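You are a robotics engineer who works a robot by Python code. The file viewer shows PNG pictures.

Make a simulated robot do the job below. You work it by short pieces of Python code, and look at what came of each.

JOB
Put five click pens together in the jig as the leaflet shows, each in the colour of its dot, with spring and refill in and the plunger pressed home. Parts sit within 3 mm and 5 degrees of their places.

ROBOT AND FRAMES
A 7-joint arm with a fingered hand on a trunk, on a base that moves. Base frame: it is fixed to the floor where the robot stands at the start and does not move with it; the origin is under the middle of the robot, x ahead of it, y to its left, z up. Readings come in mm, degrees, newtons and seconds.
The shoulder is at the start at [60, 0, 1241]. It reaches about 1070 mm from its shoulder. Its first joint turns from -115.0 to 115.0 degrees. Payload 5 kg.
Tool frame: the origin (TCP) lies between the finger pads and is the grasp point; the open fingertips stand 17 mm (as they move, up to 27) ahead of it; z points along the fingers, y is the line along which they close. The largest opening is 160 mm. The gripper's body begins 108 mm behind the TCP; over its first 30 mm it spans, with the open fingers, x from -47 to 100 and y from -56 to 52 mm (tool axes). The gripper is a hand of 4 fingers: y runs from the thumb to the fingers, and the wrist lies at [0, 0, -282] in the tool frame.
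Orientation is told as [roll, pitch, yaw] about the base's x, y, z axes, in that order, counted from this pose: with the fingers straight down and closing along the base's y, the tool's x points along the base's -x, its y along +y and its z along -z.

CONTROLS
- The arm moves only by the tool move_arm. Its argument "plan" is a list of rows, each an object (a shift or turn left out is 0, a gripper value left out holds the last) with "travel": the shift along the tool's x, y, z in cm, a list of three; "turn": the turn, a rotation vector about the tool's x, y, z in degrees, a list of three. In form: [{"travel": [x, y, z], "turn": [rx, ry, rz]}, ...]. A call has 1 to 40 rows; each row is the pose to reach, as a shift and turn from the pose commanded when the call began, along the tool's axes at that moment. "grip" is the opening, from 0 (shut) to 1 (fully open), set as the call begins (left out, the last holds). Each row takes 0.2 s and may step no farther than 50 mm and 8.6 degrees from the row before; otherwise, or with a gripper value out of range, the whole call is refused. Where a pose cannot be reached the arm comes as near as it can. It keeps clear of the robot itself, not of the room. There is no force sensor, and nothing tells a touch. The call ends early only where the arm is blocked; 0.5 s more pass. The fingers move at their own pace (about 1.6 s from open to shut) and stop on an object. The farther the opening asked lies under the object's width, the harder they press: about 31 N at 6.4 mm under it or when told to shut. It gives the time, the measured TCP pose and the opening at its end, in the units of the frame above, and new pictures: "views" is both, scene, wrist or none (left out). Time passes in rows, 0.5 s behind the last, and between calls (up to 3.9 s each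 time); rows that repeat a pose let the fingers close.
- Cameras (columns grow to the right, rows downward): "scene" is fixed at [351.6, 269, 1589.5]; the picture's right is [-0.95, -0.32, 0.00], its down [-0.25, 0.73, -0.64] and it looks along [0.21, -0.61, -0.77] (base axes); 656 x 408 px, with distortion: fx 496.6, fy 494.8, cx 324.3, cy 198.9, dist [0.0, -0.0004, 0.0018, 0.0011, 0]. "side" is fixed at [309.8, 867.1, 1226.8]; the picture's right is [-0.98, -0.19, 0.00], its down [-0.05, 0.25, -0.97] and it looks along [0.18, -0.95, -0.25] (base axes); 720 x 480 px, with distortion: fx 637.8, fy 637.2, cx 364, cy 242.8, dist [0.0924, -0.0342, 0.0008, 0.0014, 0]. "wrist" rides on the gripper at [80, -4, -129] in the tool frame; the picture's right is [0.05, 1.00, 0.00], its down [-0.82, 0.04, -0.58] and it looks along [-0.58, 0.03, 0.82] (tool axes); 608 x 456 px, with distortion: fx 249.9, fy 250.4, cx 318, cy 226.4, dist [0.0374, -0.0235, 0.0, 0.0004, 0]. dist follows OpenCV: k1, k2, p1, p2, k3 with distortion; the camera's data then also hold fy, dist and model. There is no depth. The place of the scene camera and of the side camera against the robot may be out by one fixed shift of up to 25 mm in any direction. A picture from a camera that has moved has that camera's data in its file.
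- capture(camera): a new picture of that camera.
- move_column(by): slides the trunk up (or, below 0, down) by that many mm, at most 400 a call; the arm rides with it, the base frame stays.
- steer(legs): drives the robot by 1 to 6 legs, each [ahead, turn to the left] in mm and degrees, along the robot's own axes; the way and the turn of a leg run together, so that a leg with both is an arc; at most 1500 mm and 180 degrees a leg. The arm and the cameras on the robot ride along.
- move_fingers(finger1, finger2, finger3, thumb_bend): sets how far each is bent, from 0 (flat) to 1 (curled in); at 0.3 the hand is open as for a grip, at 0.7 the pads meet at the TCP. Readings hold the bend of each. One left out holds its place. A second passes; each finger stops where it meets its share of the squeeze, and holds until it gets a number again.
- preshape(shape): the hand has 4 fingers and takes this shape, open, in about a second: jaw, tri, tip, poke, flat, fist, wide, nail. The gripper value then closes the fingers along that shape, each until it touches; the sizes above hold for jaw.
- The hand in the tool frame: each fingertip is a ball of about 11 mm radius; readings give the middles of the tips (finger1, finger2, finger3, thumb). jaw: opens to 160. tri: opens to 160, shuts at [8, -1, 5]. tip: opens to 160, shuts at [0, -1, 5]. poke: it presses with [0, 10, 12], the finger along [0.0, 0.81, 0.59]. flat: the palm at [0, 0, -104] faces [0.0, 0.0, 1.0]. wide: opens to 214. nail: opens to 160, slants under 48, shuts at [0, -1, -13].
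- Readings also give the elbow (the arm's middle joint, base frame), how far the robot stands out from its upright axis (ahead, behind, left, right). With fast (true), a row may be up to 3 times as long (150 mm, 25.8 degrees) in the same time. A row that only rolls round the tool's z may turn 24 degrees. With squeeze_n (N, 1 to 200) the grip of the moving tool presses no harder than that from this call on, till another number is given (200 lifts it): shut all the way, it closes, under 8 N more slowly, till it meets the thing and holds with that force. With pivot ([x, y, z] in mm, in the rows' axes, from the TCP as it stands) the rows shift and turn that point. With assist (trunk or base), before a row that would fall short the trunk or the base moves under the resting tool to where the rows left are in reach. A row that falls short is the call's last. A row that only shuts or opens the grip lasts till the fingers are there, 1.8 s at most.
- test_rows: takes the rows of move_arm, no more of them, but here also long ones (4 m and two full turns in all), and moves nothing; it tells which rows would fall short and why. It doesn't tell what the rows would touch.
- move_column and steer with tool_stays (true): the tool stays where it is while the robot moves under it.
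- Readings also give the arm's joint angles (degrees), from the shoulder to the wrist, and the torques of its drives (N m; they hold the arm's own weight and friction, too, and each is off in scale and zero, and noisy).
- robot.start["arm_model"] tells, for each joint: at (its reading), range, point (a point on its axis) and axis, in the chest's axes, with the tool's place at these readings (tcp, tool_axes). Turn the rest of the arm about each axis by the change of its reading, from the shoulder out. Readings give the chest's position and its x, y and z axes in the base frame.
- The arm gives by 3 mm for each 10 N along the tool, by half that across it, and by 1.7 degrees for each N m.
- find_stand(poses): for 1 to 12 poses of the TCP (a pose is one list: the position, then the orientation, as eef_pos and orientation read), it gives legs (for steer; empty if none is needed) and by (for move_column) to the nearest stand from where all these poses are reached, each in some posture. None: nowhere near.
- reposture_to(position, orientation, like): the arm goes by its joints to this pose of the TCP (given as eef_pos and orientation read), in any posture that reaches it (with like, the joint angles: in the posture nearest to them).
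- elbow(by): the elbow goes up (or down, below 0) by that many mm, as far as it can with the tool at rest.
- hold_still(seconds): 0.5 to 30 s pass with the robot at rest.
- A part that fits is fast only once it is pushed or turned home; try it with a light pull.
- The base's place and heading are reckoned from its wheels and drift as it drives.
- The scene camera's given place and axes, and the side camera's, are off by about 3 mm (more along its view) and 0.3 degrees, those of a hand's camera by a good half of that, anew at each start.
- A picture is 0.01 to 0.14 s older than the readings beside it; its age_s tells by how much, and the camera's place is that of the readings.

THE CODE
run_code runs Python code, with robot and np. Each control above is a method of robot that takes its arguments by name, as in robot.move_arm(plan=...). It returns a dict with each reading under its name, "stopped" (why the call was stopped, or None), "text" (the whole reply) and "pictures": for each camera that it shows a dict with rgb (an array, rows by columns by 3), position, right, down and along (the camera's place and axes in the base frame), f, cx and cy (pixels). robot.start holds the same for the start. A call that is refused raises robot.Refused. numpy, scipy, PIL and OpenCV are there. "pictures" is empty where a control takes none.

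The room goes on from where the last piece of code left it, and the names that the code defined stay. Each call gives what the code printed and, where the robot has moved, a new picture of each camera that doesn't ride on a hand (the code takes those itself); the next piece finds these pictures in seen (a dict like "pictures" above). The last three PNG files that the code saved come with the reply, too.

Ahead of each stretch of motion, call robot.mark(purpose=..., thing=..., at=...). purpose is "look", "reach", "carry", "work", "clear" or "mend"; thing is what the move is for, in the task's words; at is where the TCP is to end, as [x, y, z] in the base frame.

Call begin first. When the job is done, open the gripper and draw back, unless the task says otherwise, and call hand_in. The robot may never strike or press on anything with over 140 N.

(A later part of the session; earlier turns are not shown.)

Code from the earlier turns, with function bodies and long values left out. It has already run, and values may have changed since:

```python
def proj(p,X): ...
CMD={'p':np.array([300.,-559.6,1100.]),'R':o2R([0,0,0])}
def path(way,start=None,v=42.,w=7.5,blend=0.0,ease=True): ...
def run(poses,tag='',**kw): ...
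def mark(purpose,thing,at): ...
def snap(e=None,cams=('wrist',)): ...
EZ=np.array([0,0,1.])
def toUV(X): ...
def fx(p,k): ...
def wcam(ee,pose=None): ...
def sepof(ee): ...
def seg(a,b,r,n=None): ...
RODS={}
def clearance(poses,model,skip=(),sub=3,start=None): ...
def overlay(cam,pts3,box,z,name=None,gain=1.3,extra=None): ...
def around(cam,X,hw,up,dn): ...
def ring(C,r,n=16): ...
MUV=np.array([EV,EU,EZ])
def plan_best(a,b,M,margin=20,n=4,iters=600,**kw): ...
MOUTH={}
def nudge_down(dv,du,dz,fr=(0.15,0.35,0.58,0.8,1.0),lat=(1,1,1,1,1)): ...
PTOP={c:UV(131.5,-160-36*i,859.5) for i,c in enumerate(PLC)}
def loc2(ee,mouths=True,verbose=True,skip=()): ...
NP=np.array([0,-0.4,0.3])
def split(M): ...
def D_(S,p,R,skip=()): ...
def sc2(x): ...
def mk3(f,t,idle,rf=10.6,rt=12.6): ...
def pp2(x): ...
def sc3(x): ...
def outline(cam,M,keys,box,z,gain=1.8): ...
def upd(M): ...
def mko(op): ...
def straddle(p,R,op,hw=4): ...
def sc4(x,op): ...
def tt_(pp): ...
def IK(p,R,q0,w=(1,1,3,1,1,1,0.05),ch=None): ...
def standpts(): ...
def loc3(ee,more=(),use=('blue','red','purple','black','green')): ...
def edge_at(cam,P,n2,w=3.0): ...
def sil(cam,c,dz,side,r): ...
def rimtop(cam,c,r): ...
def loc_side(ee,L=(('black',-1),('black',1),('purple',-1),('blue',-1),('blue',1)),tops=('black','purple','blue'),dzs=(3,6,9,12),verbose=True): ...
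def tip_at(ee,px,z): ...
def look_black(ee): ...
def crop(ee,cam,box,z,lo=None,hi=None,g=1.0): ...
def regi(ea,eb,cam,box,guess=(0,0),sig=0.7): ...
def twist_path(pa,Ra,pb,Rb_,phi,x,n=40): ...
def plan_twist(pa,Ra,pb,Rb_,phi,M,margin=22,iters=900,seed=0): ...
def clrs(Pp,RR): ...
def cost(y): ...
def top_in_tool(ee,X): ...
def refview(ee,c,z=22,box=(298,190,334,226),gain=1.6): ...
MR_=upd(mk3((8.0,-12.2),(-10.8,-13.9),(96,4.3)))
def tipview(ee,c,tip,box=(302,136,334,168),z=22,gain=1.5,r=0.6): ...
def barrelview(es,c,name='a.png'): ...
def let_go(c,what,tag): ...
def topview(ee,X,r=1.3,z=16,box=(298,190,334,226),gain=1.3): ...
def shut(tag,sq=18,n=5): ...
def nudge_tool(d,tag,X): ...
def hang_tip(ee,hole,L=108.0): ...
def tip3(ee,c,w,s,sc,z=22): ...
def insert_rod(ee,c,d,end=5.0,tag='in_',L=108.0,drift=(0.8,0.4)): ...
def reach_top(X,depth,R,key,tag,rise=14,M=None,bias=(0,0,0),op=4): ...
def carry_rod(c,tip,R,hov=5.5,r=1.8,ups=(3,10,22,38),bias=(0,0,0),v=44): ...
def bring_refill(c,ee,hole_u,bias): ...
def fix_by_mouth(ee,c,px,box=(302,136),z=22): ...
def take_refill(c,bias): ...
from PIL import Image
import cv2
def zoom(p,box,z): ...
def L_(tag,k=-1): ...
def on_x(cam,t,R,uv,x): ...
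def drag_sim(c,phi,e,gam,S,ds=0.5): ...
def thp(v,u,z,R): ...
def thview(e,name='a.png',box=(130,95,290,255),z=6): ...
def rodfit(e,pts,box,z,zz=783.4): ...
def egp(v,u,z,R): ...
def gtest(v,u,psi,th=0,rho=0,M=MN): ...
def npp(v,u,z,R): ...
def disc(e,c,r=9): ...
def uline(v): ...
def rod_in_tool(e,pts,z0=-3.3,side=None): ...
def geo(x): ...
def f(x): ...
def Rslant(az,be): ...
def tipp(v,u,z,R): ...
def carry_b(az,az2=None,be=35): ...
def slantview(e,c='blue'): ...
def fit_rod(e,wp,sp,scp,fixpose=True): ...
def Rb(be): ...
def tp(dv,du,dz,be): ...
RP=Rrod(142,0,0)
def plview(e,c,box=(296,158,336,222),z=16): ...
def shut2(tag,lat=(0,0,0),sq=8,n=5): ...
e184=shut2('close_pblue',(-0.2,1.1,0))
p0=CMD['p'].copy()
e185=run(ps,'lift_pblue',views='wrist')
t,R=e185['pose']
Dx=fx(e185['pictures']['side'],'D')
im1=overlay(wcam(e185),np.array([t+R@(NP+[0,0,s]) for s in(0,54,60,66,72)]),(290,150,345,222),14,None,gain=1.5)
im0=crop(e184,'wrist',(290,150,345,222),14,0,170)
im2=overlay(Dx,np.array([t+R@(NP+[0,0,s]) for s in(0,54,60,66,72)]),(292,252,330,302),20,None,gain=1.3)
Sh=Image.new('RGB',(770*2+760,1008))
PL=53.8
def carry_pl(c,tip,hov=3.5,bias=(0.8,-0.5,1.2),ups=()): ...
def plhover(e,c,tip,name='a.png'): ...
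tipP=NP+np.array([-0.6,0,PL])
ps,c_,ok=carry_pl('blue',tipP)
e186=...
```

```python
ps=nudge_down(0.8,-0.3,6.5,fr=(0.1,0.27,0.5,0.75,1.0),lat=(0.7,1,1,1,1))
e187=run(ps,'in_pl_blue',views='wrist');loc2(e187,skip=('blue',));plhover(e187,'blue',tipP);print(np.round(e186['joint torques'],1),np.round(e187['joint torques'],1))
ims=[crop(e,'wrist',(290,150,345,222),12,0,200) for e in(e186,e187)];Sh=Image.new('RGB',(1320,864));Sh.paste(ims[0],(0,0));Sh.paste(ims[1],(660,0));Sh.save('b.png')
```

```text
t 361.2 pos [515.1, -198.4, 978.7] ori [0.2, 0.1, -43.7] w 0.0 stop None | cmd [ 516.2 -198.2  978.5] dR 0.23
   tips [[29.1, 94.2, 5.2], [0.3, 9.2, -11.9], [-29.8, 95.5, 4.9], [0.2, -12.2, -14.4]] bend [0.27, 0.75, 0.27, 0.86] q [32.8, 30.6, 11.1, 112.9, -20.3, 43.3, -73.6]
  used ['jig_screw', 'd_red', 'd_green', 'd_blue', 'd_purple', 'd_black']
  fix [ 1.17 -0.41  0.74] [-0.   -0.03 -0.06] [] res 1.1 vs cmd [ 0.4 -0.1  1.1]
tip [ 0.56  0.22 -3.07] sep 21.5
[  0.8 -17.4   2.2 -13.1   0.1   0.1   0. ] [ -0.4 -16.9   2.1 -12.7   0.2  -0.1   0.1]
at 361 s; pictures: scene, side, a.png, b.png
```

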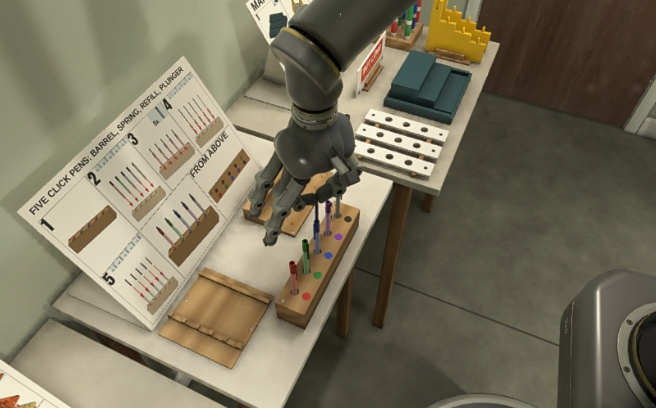

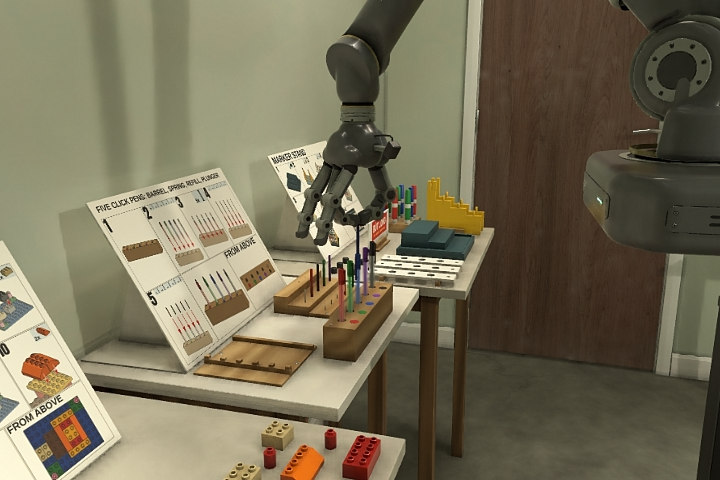

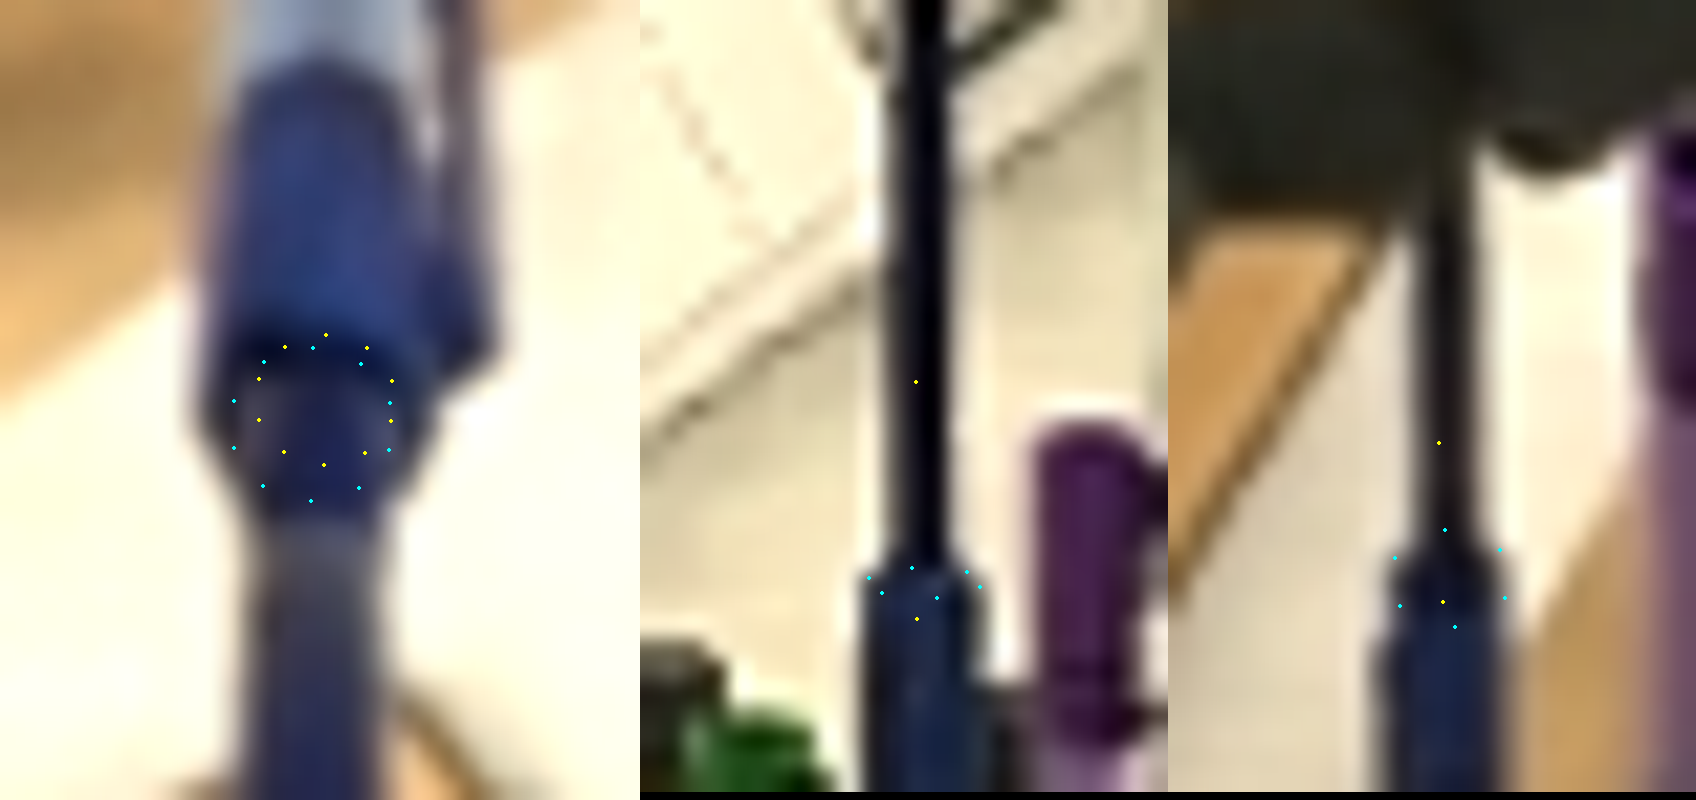

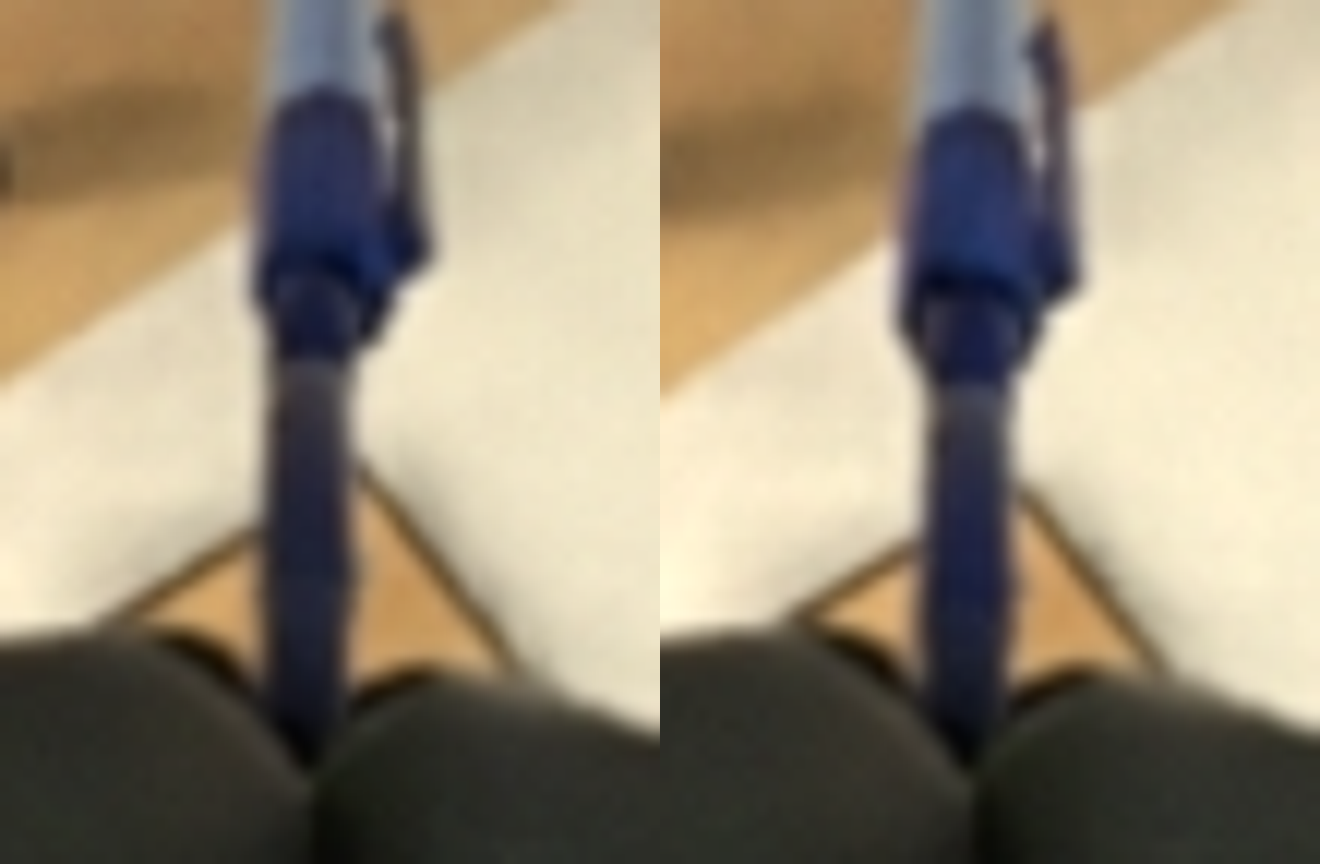

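```python
ims=[crop(e,'wrist',(302,172,330,222),20,0,110) for e in(e185,e186,e187)];Sh=Image.new('RGB',(560*3,1000))
for i,im in enumerate(ims):Sh.paste(im,(560*i,0))
Sh.save('a.png')
print(disc(e186,(243,208)),disc(e187,(243,208)),disc(e186,(386,215),7),disc(e187,(386,215),7))
```

```text
[246.6  208.51] [246.6  208.53] [381.82 215.42] [381.88 215.48]
at 361 s; pictures: a.png
```

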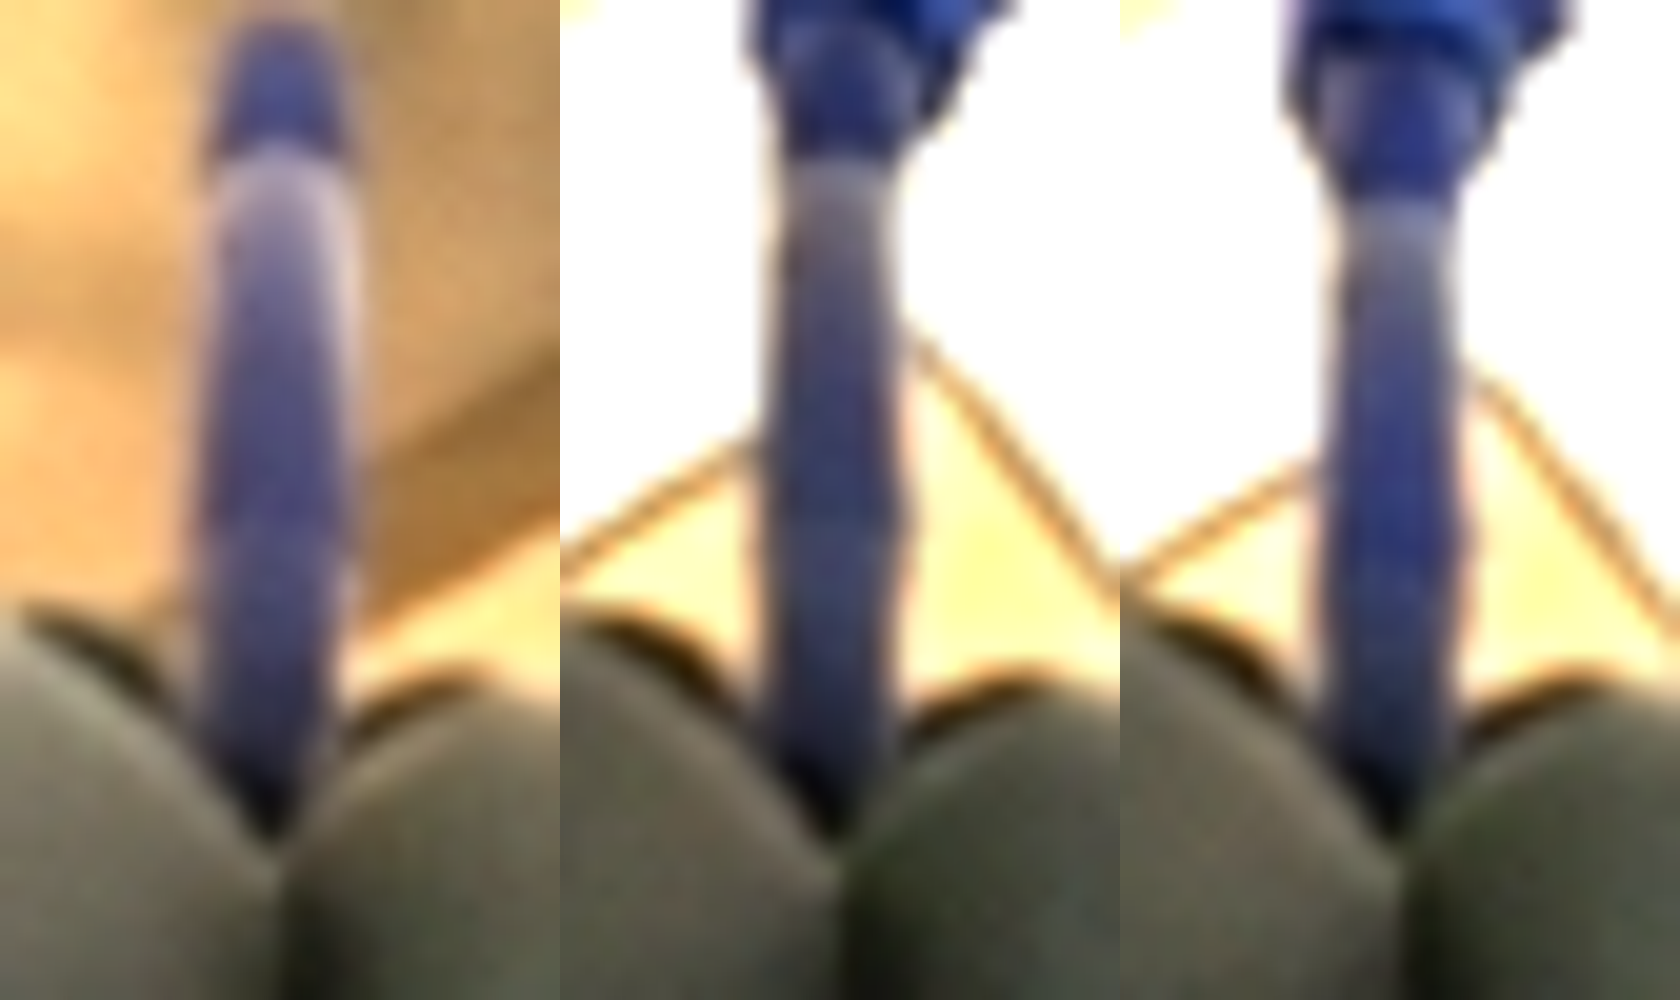

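```python
def prof(e,rows=range(192,207)):
    g=e['pictures']['wrist']['rgb'].astype(float);out=[]
    for y in rows:
        r=g[y,306:326,0];c=g[y,314:317].mean(0);l=r[:3].mean();rr=r[-3:].mean();m=r[7:12].min()
        w=np.clip((l-r[:10])/(l-m),0,1).sum()+np.clip((rr-r[10:])/(rr-m),0,1).sum();out.append((y,round(w,2),*np.round(c).astype(int)))
    return out
for a_,b_2,c_2 in zip(prof(e185),prof(e186),prof(e187)):print(*a_,'|',*b_2[1:],'|',*c_2[1:])
def avg_w(n=6):return np.mean([robot.capture(camera='wrist')['pictures']['wrist']['rgb'].astype(float) for _ in range(n)],0)
ea=dict(e187);ea['pictures']={'wrist':{'rgb':avg_w()}}
for a_ in prof(ea):print(*a_)
crop(ea,'wrist',(300,160,332,222),16,0,110).save('a.png')
```

```text
192 6.9 36 34 52 | 7.3 26 28 42 | 8.38 29 31 53
193 6.91 34 33 51 | 7.38 26 27 42 | 7.81 27 29 52
194 6.81 33 33 50 | 8.02 25 26 41 | 7.63 26 28 51
195 7.13 32 31 49 | 8.27 25 27 42 | 7.95 25 27 50
196 7.7 32 31 49 | 7.39 24 27 42 | 7.96 24 27 51
197 7.74 32 31 49 | 7.79 24 27 40 | 7.06 22 26 50
198 7.91 35 34 50 | 8.12 27 30 43 | 7.52 21 25 48
199 7.52 35 34 49 | 8.04 28 29 43 | 8.02 20 24 47
200 7.57 34 33 47 | 7.89 28 29 42 | 8.04 23 27 47
201 9.13 33 32 47 | 7.58 27 29 42 | 8.09 25 28 46
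202 9.0 30 30 44 | 7.05 25 28 39 | 7.78 23 26 43
203 7.66 30 30 43 | 6.75 24 25 37 | 7.25 23 26 40
204 6.46 28 28 41 | 6.63 23 25 35 | 7.19 24 26 39
205 6.15 25 24 36 | 5.36 20 22 32 | 5.79 21 24 35
206 6.83 22 22 33 | 5.84 19 20 29 | 5.31 19 22 32
192 8.45 29 30 54
193 7.88 28 29 53
194 7.67 26 28 53
195 7.96 26 28 54
196 7.89 24 27 53
197 7.02 22 26 51
198 7.62 22 25 49
199 8.09 22 25 48
200 8.14 23 27 47
201 8.08 25 28 47
202 7.81 24 27 44
203 7.21 23 26 41
204 6.89 23 26 39
205 6.17 21 24 35
206 5.86 19 21 32
at 361 s; pictures: a.png
```

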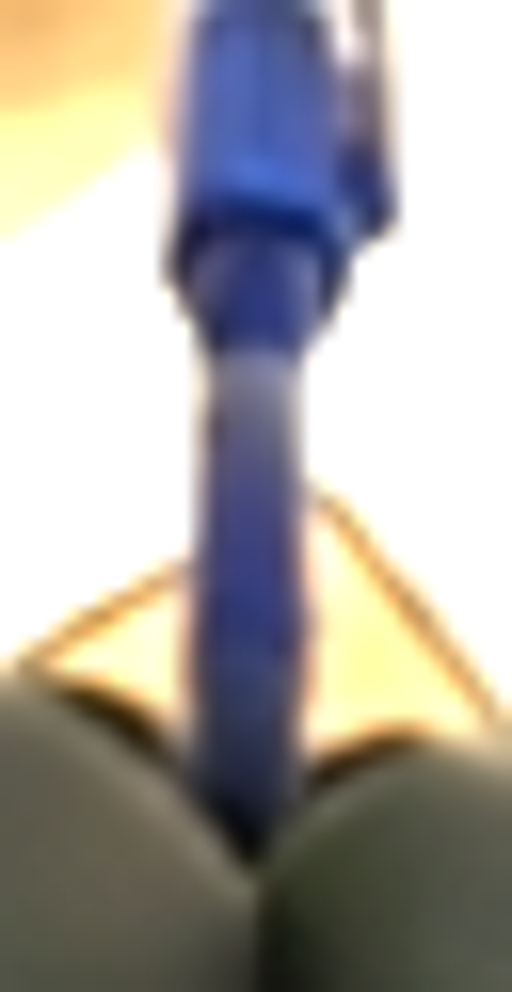

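```python
def shoulder(e,x0=314,rows=range(190,206)):
    g=e['pictures']['wrist']['rgb'].astype(float);p=np.array([g[y,x0:x0+3,:2].mean() for y in rows]);d=p[2:]-p[:-2];k=int(np.argmax(d[2:-1]))+2
    return round(rows[0]+1+k+0.5*(d[k+1]-d[k-1])/(2*d[k]-d[k-1]-d[k+1]),2),round(d[k],1)
print([shoulder(e) for e in(e184,e185,e186,e187)])
ps=nudge_down(-0.8,0.0,0.6,fr=(-0.8,-0.8,1.0),lat=(0.5,1,1))
e188=run(ps,'in_pl_blue',views='wrist');loc2(e188,skip=('blue',));plhover(e188,'blue',tipP);e188['pictures']['wrist']=dict(e188['pictures']['wrist'],rgb=avg_w(4));print(shoulder(e188))
ims=[crop(e,'wrist',(300,160,332,222),16,0,110) for e in(ea,e188)];Sh=Image.new('RGB',(1024,992));Sh.paste(ims[0],(0,0));Sh.paste(ims[1],(512,0));Sh.save('b.png')
```

```text
[(np.float64(197.6), np.float64(4.3)), (np.float64(197.54), np.float64(2.8)), (np.float64(197.62), np.float64(3.5)), (np.float64(199.82), np.float64(4.3))]
t 362.2 pos [515.4, -197.4, 977.8] ori [0.2, 0.1, -43.7] w 0.0 stop None | cmd [ 515.4 -198.2  977.9] dR 0.23
   tips [[29.1, 94.2, 5.2], [0.3, 9.2, -11.9], [-29.8, 95.5, 4.9], [0.2, -12.2, -14.4]] bend [0.27, 0.75, 0.27, 0.86] q [32.9, 30.7, 11.1, 113.0, -20.2, 43.0, -73.6]
  used ['jig_screw', 'd_red', 'd_green', 'd_blue', 'd_black', 'm_red']
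  fix [ 1.4  -1.56  0.18] [ 0.03 -0.03 -0.03] [] res 3.3 vs cmd [ 0.8 -0.9 -0.1]
tip [ 0.13 -0.52 -4.87] sep 21.5
(np.float64(197.83), np.float64(4.8))
at 363 s; pictures: scene, side, a.png, b.png
```

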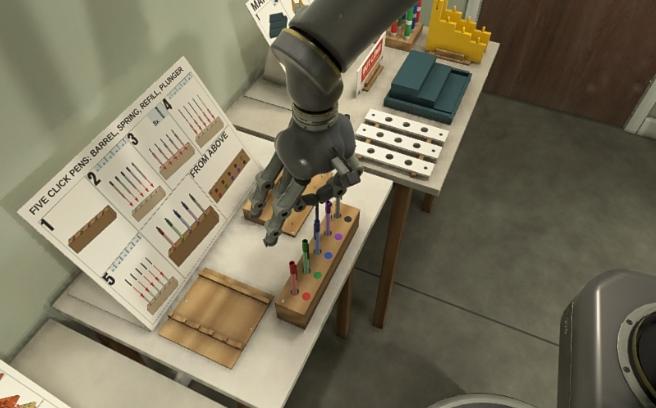

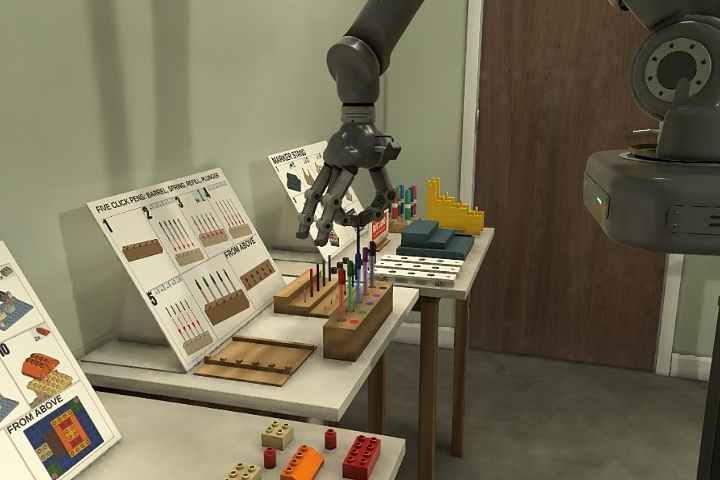

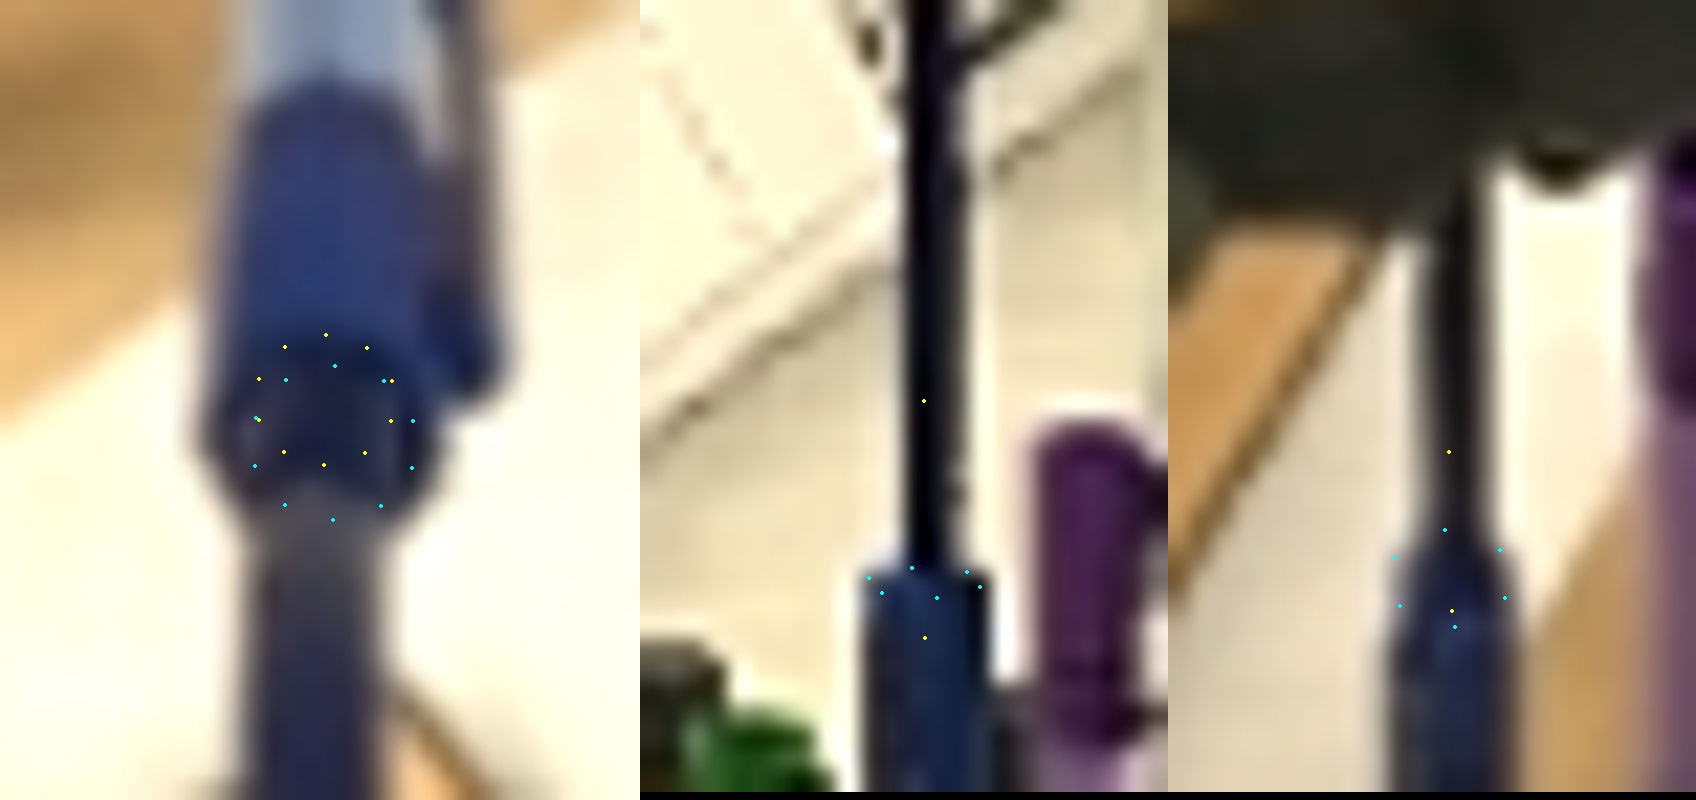

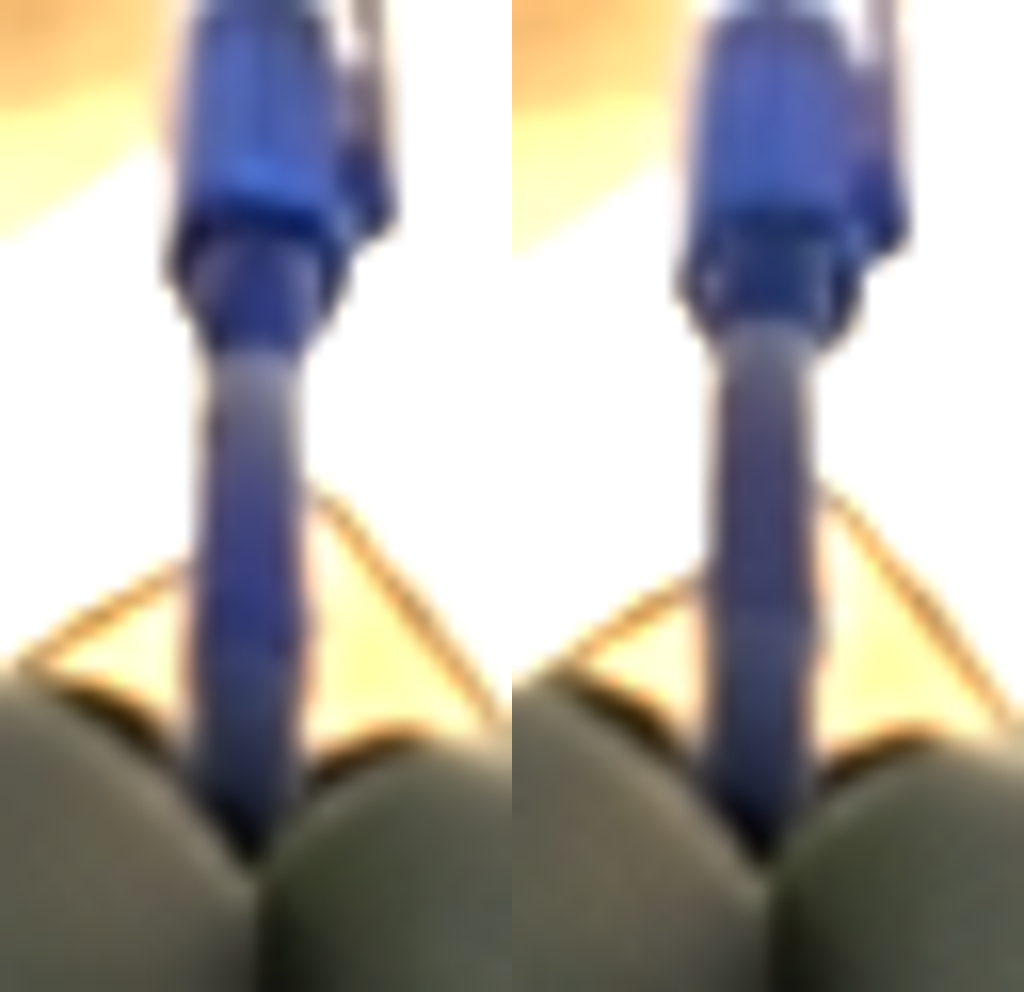

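```python
ps=nudge_down(0.1,0.2,26,fr=(0.12,0.3,0.5,0.7,0.87,1.0),lat=(1,1,1,1,1,1))
e189=run(ps,'in_pl_blue',views='wrist');loc2(e189,skip=('blue',));t,R=e189['pose'];print('nails',np.round(toUV(t+R@NP)-toUV(MOUTH['blue']),1),shoulder(e189),disc(e189,(243,208)),disc(e189,(386,215),7),np.round(e189['joint torques'],1))
def pressview(e,c,name='a.png'):
    snap(e,('side',));Dx=fx(e['pictures']['side'],'D');im1=crop(e,'wrist',(292,160,342,230),14,0,130);im2=overlay(Dx,None,around(Dx,MOUTH[c],16,26,18),22,None,gain=1.3,extra=np.array([MOUTH[c]+[0,0,z] for z in(0,10,20,30)]))
    S=Image.new('RGB',(im1.width+im2.width,980));S.paste(im1,(0,0));S.paste(im2,(700,0));S.save(name)
pressview(e189,'blue')
```

```text
t 364.2 pos [514.3, -198.1, 952.6] ori [0.2, 0.1, -43.7] w 0.0 stop None | cmd [ 515.5 -198.   951.9] dR 0.23
   tips [[29.1, 94.2, 5.2], [0.3, 9.2, -11.9], [-29.8, 95.5, 4.9], [0.2, -12.2, -14.4]] bend [0.27, 0.75, 0.27, 0.86] q [32.4, 33.5, 10.4, 113.1, -20.2, 39.6, -71.9]
  used ['d_red', 'd_green', 'd_blue']
  fix [ 1.8  -0.99  0.2 ] [-0.02 -0.02 -0.02] [] res 0.3 vs cmd [ 0.3 -1.3  0.7]
nails [-0.9 -0.5 23.7] (np.float64(197.13), np.float64(4.8)) [246.61 208.55] [381.72 215.46] [  0.4 -17.9   1.8 -12.    0.4   0.   -0.1]
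at 364 s; pictures: scene, side, a.png
```

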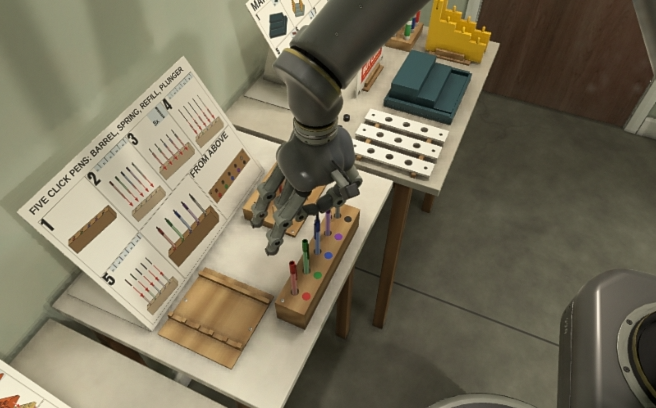

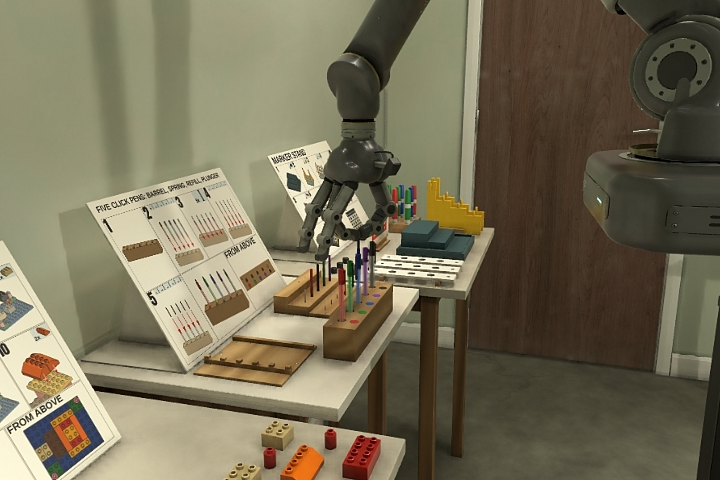

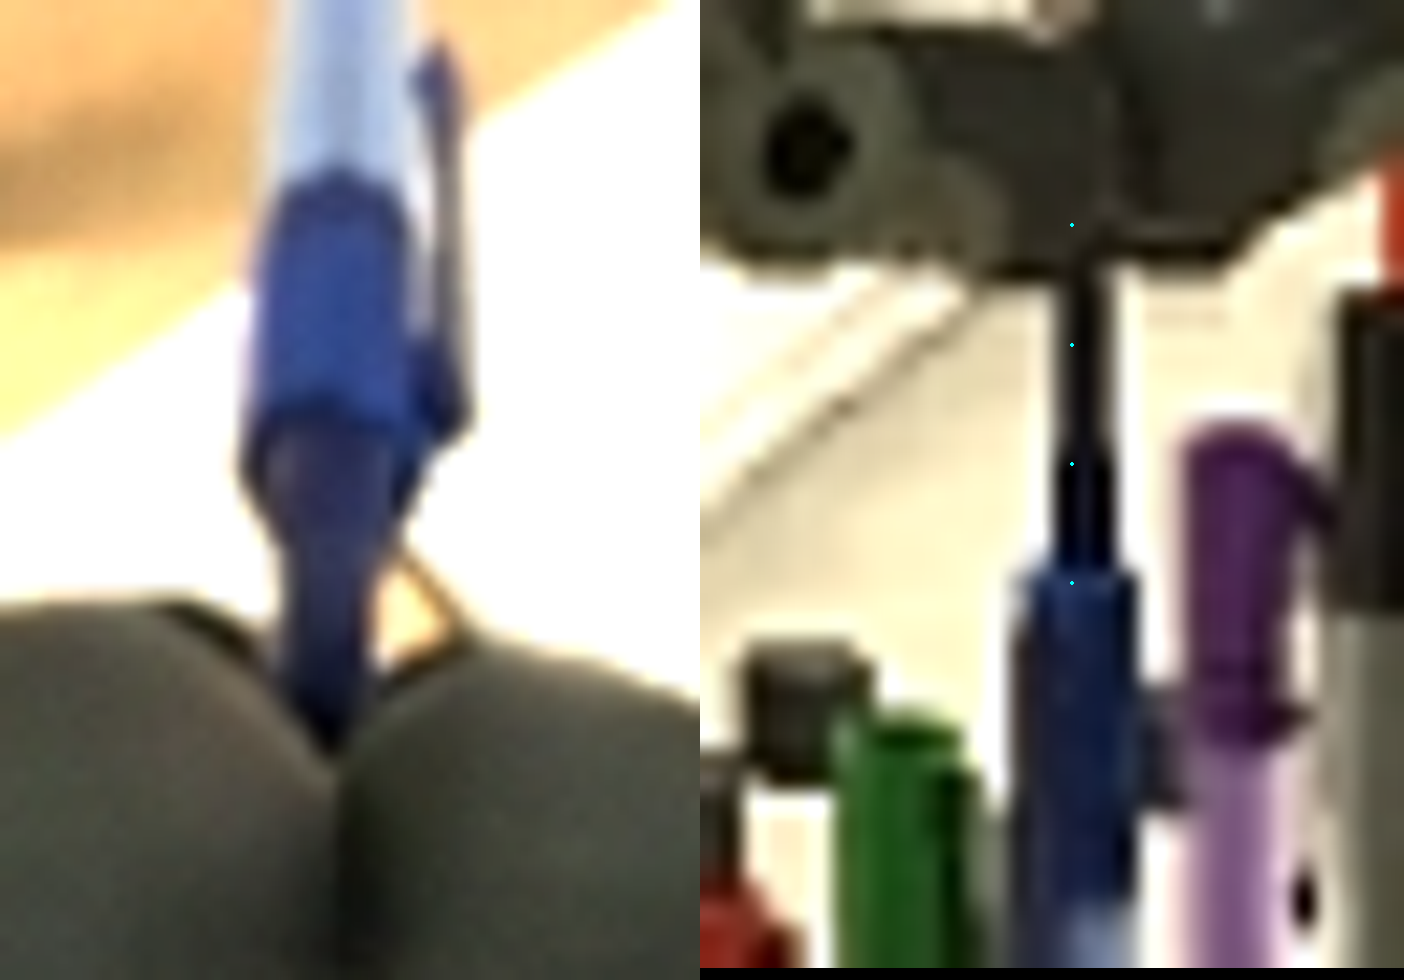

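```python
ps=nudge_down(0.7,0.4,17,fr=(0.2,0.45,0.68,0.86,1.0),lat=(1,1,1,1,1))
mark('work','blue plunger',ps[-1][0])
e190=run(ps,'press_blue',views='wrist');loc2(e190,skip=('blue',));t,R=e190['pose'];print('nails',np.round(toUV(t+R@NP)-toUV(MOUTH['blue']),1),disc(e190,(243,208)),disc(e190,(386,215),7),np.round(e190['joint torques'],1));pressview(e190,'blue')
```

```text
t 365.6 pos [516.3, -198.0, 934.6] ori [0.2, 0.1, -43.7] w 0.0 stop None | cmd [ 516.2 -197.7  934.9] dR 0.23
   tips [[29.1, 94.2, 5.2], [0.3, 9.2, -11.9], [-29.8, 95.5, 4.9], [0.2, -12.2, -14.4]] bend [0.27, 0.75, 0.27, 0.86] q [31.9, 35.7, 9.9, 112.8, -20.2, 37.4, -70.8]
  used ['jig_screw', 'd_red', 'd_green', 'd_blue', 'd_purple', 'd_black', 'm_red']
  fix [ 0.89 -0.99  0.57] [ 0.08 -0.01 -0.03] [] res 4.3 vs cmd [ 0.8 -1.5 -0. ]
nails [ 0.3 -0.3  6. ] [246.64 208.56] [381.55 215.34] [ -0.2 -18.5   2.1 -10.6   0.3  -0.1  -0. ]
at 366 s; pictures: scene, side, a.png
```

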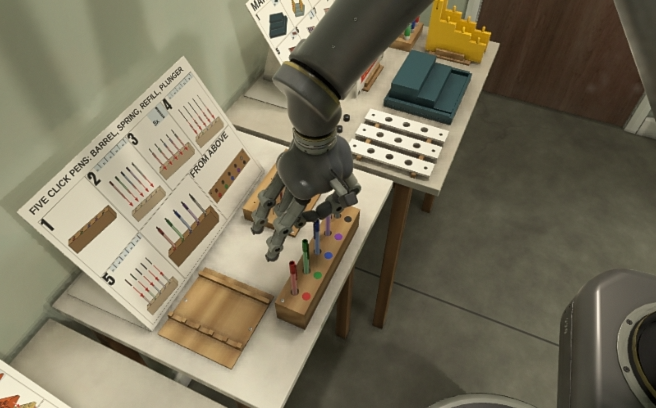

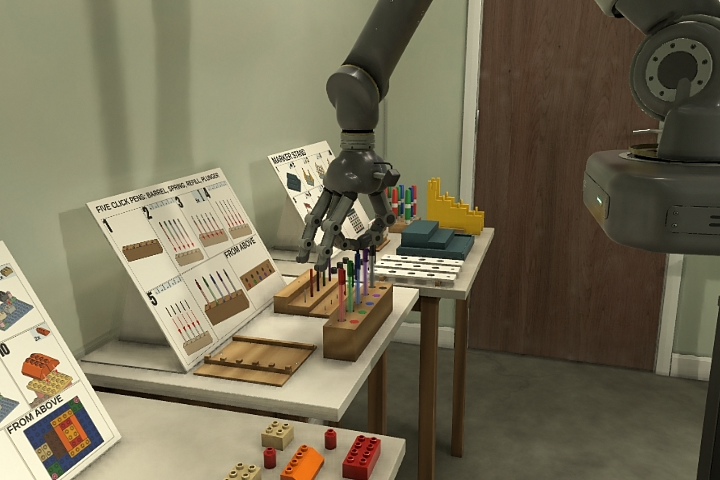

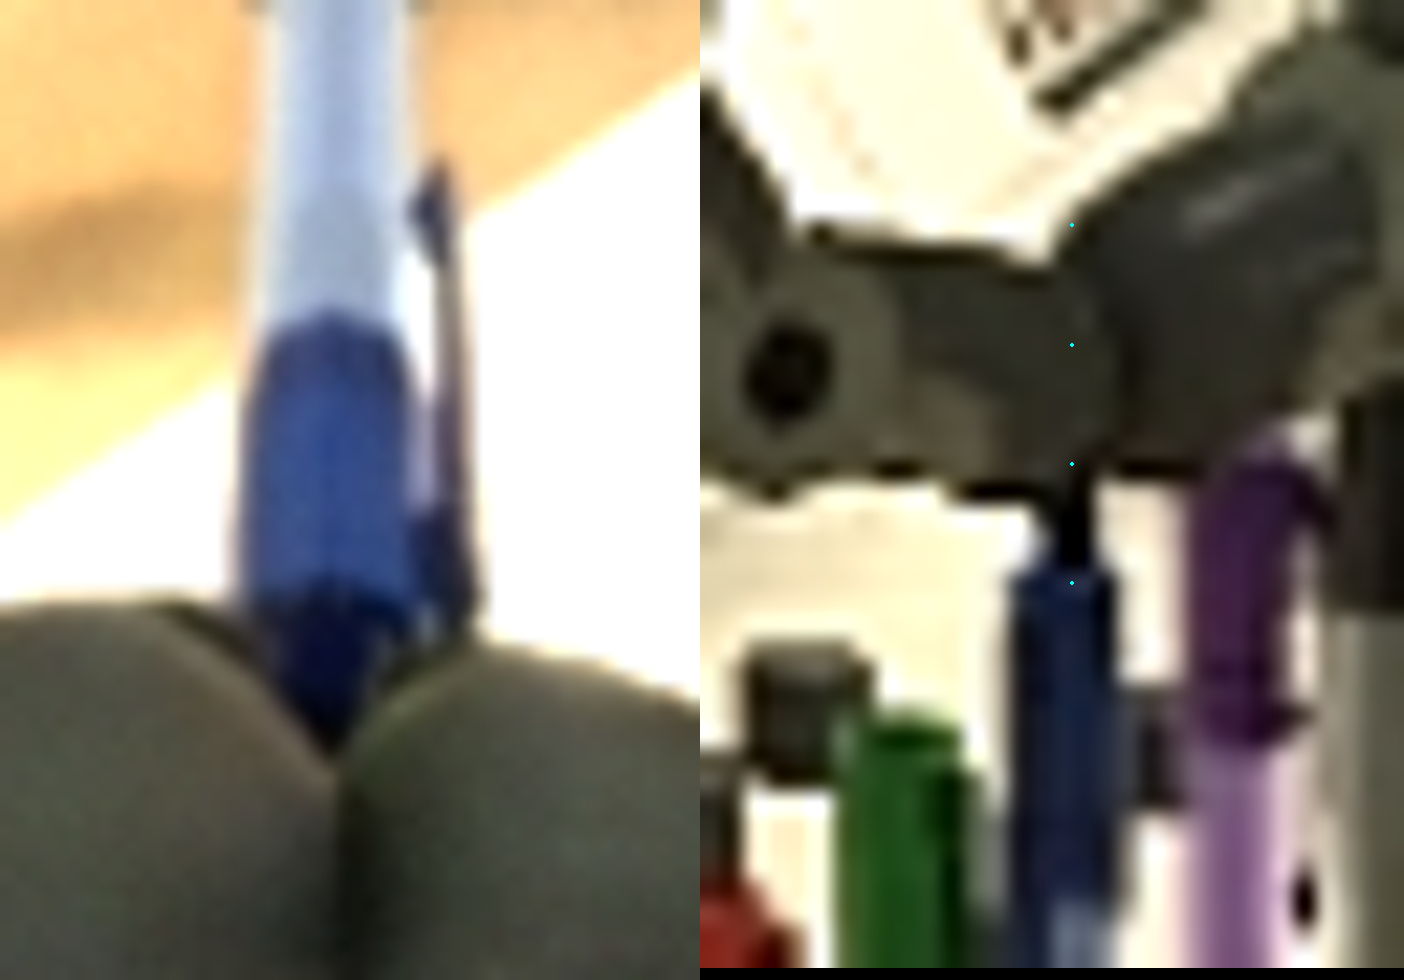

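```python
def avgpic(e,n=5):
    e['pictures']['wrist']=dict(e['pictures']['wrist'],rgb=np.mean([robot.capture(camera='wrist')['pictures']['wrist']['rgb'].astype(float) for _ in range(n)],0))
    e['pictures']['side']=dict(robot.capture(camera='side')['pictures']['side']);e['pictures']['side']['rgb']=np.mean([robot.capture(camera='side')['pictures']['side']['rgb'].astype(float) for _ in range(n)],0)
def endprof(e,c,cam='wrist',zs=np.arange(30,66,2.)):
    k=wcam(e) if cam=='wrist' else fx(e['pictures']['side'],'D');g=np.asarray(k['rgb'],np.float32);d=k['position']-MOUTH[c];d=d*[1,1,0]/np.linalg.norm(d[:2])
    uv=proj(k,np.array([MOUTH[c]-[0,0,z]+d*2.0 for z in zs])).astype(np.float32);v=cv2.remap(g,uv[None,:,0],uv[None,:,1],cv2.INTER_LINEAR)[0]
    print(cam,' '.join('%d:%d'%(z,x.mean()) for z,x in zip(zs,v)))
avgpic(e190);endprof(e190,'blue');endprof(e190,'blue','side')
ps=nudge_down(0,0,4.5,fr=(0.35,0.7,1.0),lat=(1,1,1))
e191=run(ps,'press_blue',views='wrist');loc2(e191,skip=('blue','red'));t,R=e191['pose'];print('nails',np.round(toUV(t+R@NP)-toUV(MOUTH['blue']),1),disc(e191,(243,208)),disc(e191,(386,215),7),np.round(e191['joint torques'],1));avgpic(e191);endprof(e191,'blue');endprof(e191,'blue','side')
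def twoview(es,c,name='a.png'):
    S=Image.new('RGB',(900*len(es),1040))
    for i,e in enumerate(es):
        S.paste(crop(e,'wrist',(297,150,337,230),13,20,170),(900*i,0));Dx=fx(e['pictures']['side'],'D');S.paste(overlay(Dx,None,around(Dx,MOUTH[c],9,14,36),20,None,gain=1.2,extra=np.array([MOUTH[c]+[0,0,z] for z in(-50,-40,0,10,20)])),(900*i+520,0))
    S.save(name)
twoview([e190,e191],'blue')
```

```text
wrist 30:58 32:80 34:84 36:83 38:83 40:84 42:84 44:84 46:85 48:88 50:88 52:87 54:86 56:87 58:86 60:86 62:86 64:86
side 30:79 32:76 34:76 36:75 38:75 40:70 42:68 44:71 46:77 48:84 50:79 52:77 54:89 56:86 58:85 60:86 62:86 64:84
t 366.5 pos [516.0, -197.3, 930.0] ori [0.2, 0.1, -43.7] w 0.0 stop None | cmd [ 516.2 -197.7  930.4] dR 0.23
   tips [[29.1, 94.2, 5.2], [0.3, 9.2, -11.9], [-29.8, 95.5, 4.9], [0.2, -12.2, -14.4]] bend [0.27, 0.75, 0.27, 0.86] q [31.7, 36.2, 9.8, 112.9, -20.1, 36.8, -70.4]
  used ['d_red', 'd_green', 'd_blue', 'd_purple', 'd_black']
  fix [ 0.6  -0.78  0.43] [-0.02 -0.01 -0.01] [] res 0.3 vs cmd [ 0.3 -0.3  0.8]
nails [-0.1  0.9  2.3] [246.63 208.54] [381.56 215.27] [  0.3 -18.3   2.5 -10.3   0.2   0.   -0.1]
wrist 30:45 32:65 34:84 36:84 38:84 40:84 42:84 44:83 46:83 48:85 50:87 52:87 54:87 56:86 58:86 60:86 62:86 64:86
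side 30:79 32:76 34:74 36:74 38:74 40:70 42:67 44:70 46:77 48:83 50:80 52:78 54:83 56:84 58:84 60:85 62:85 64:84
at 367 s; pictures: scene, side, a.png
```

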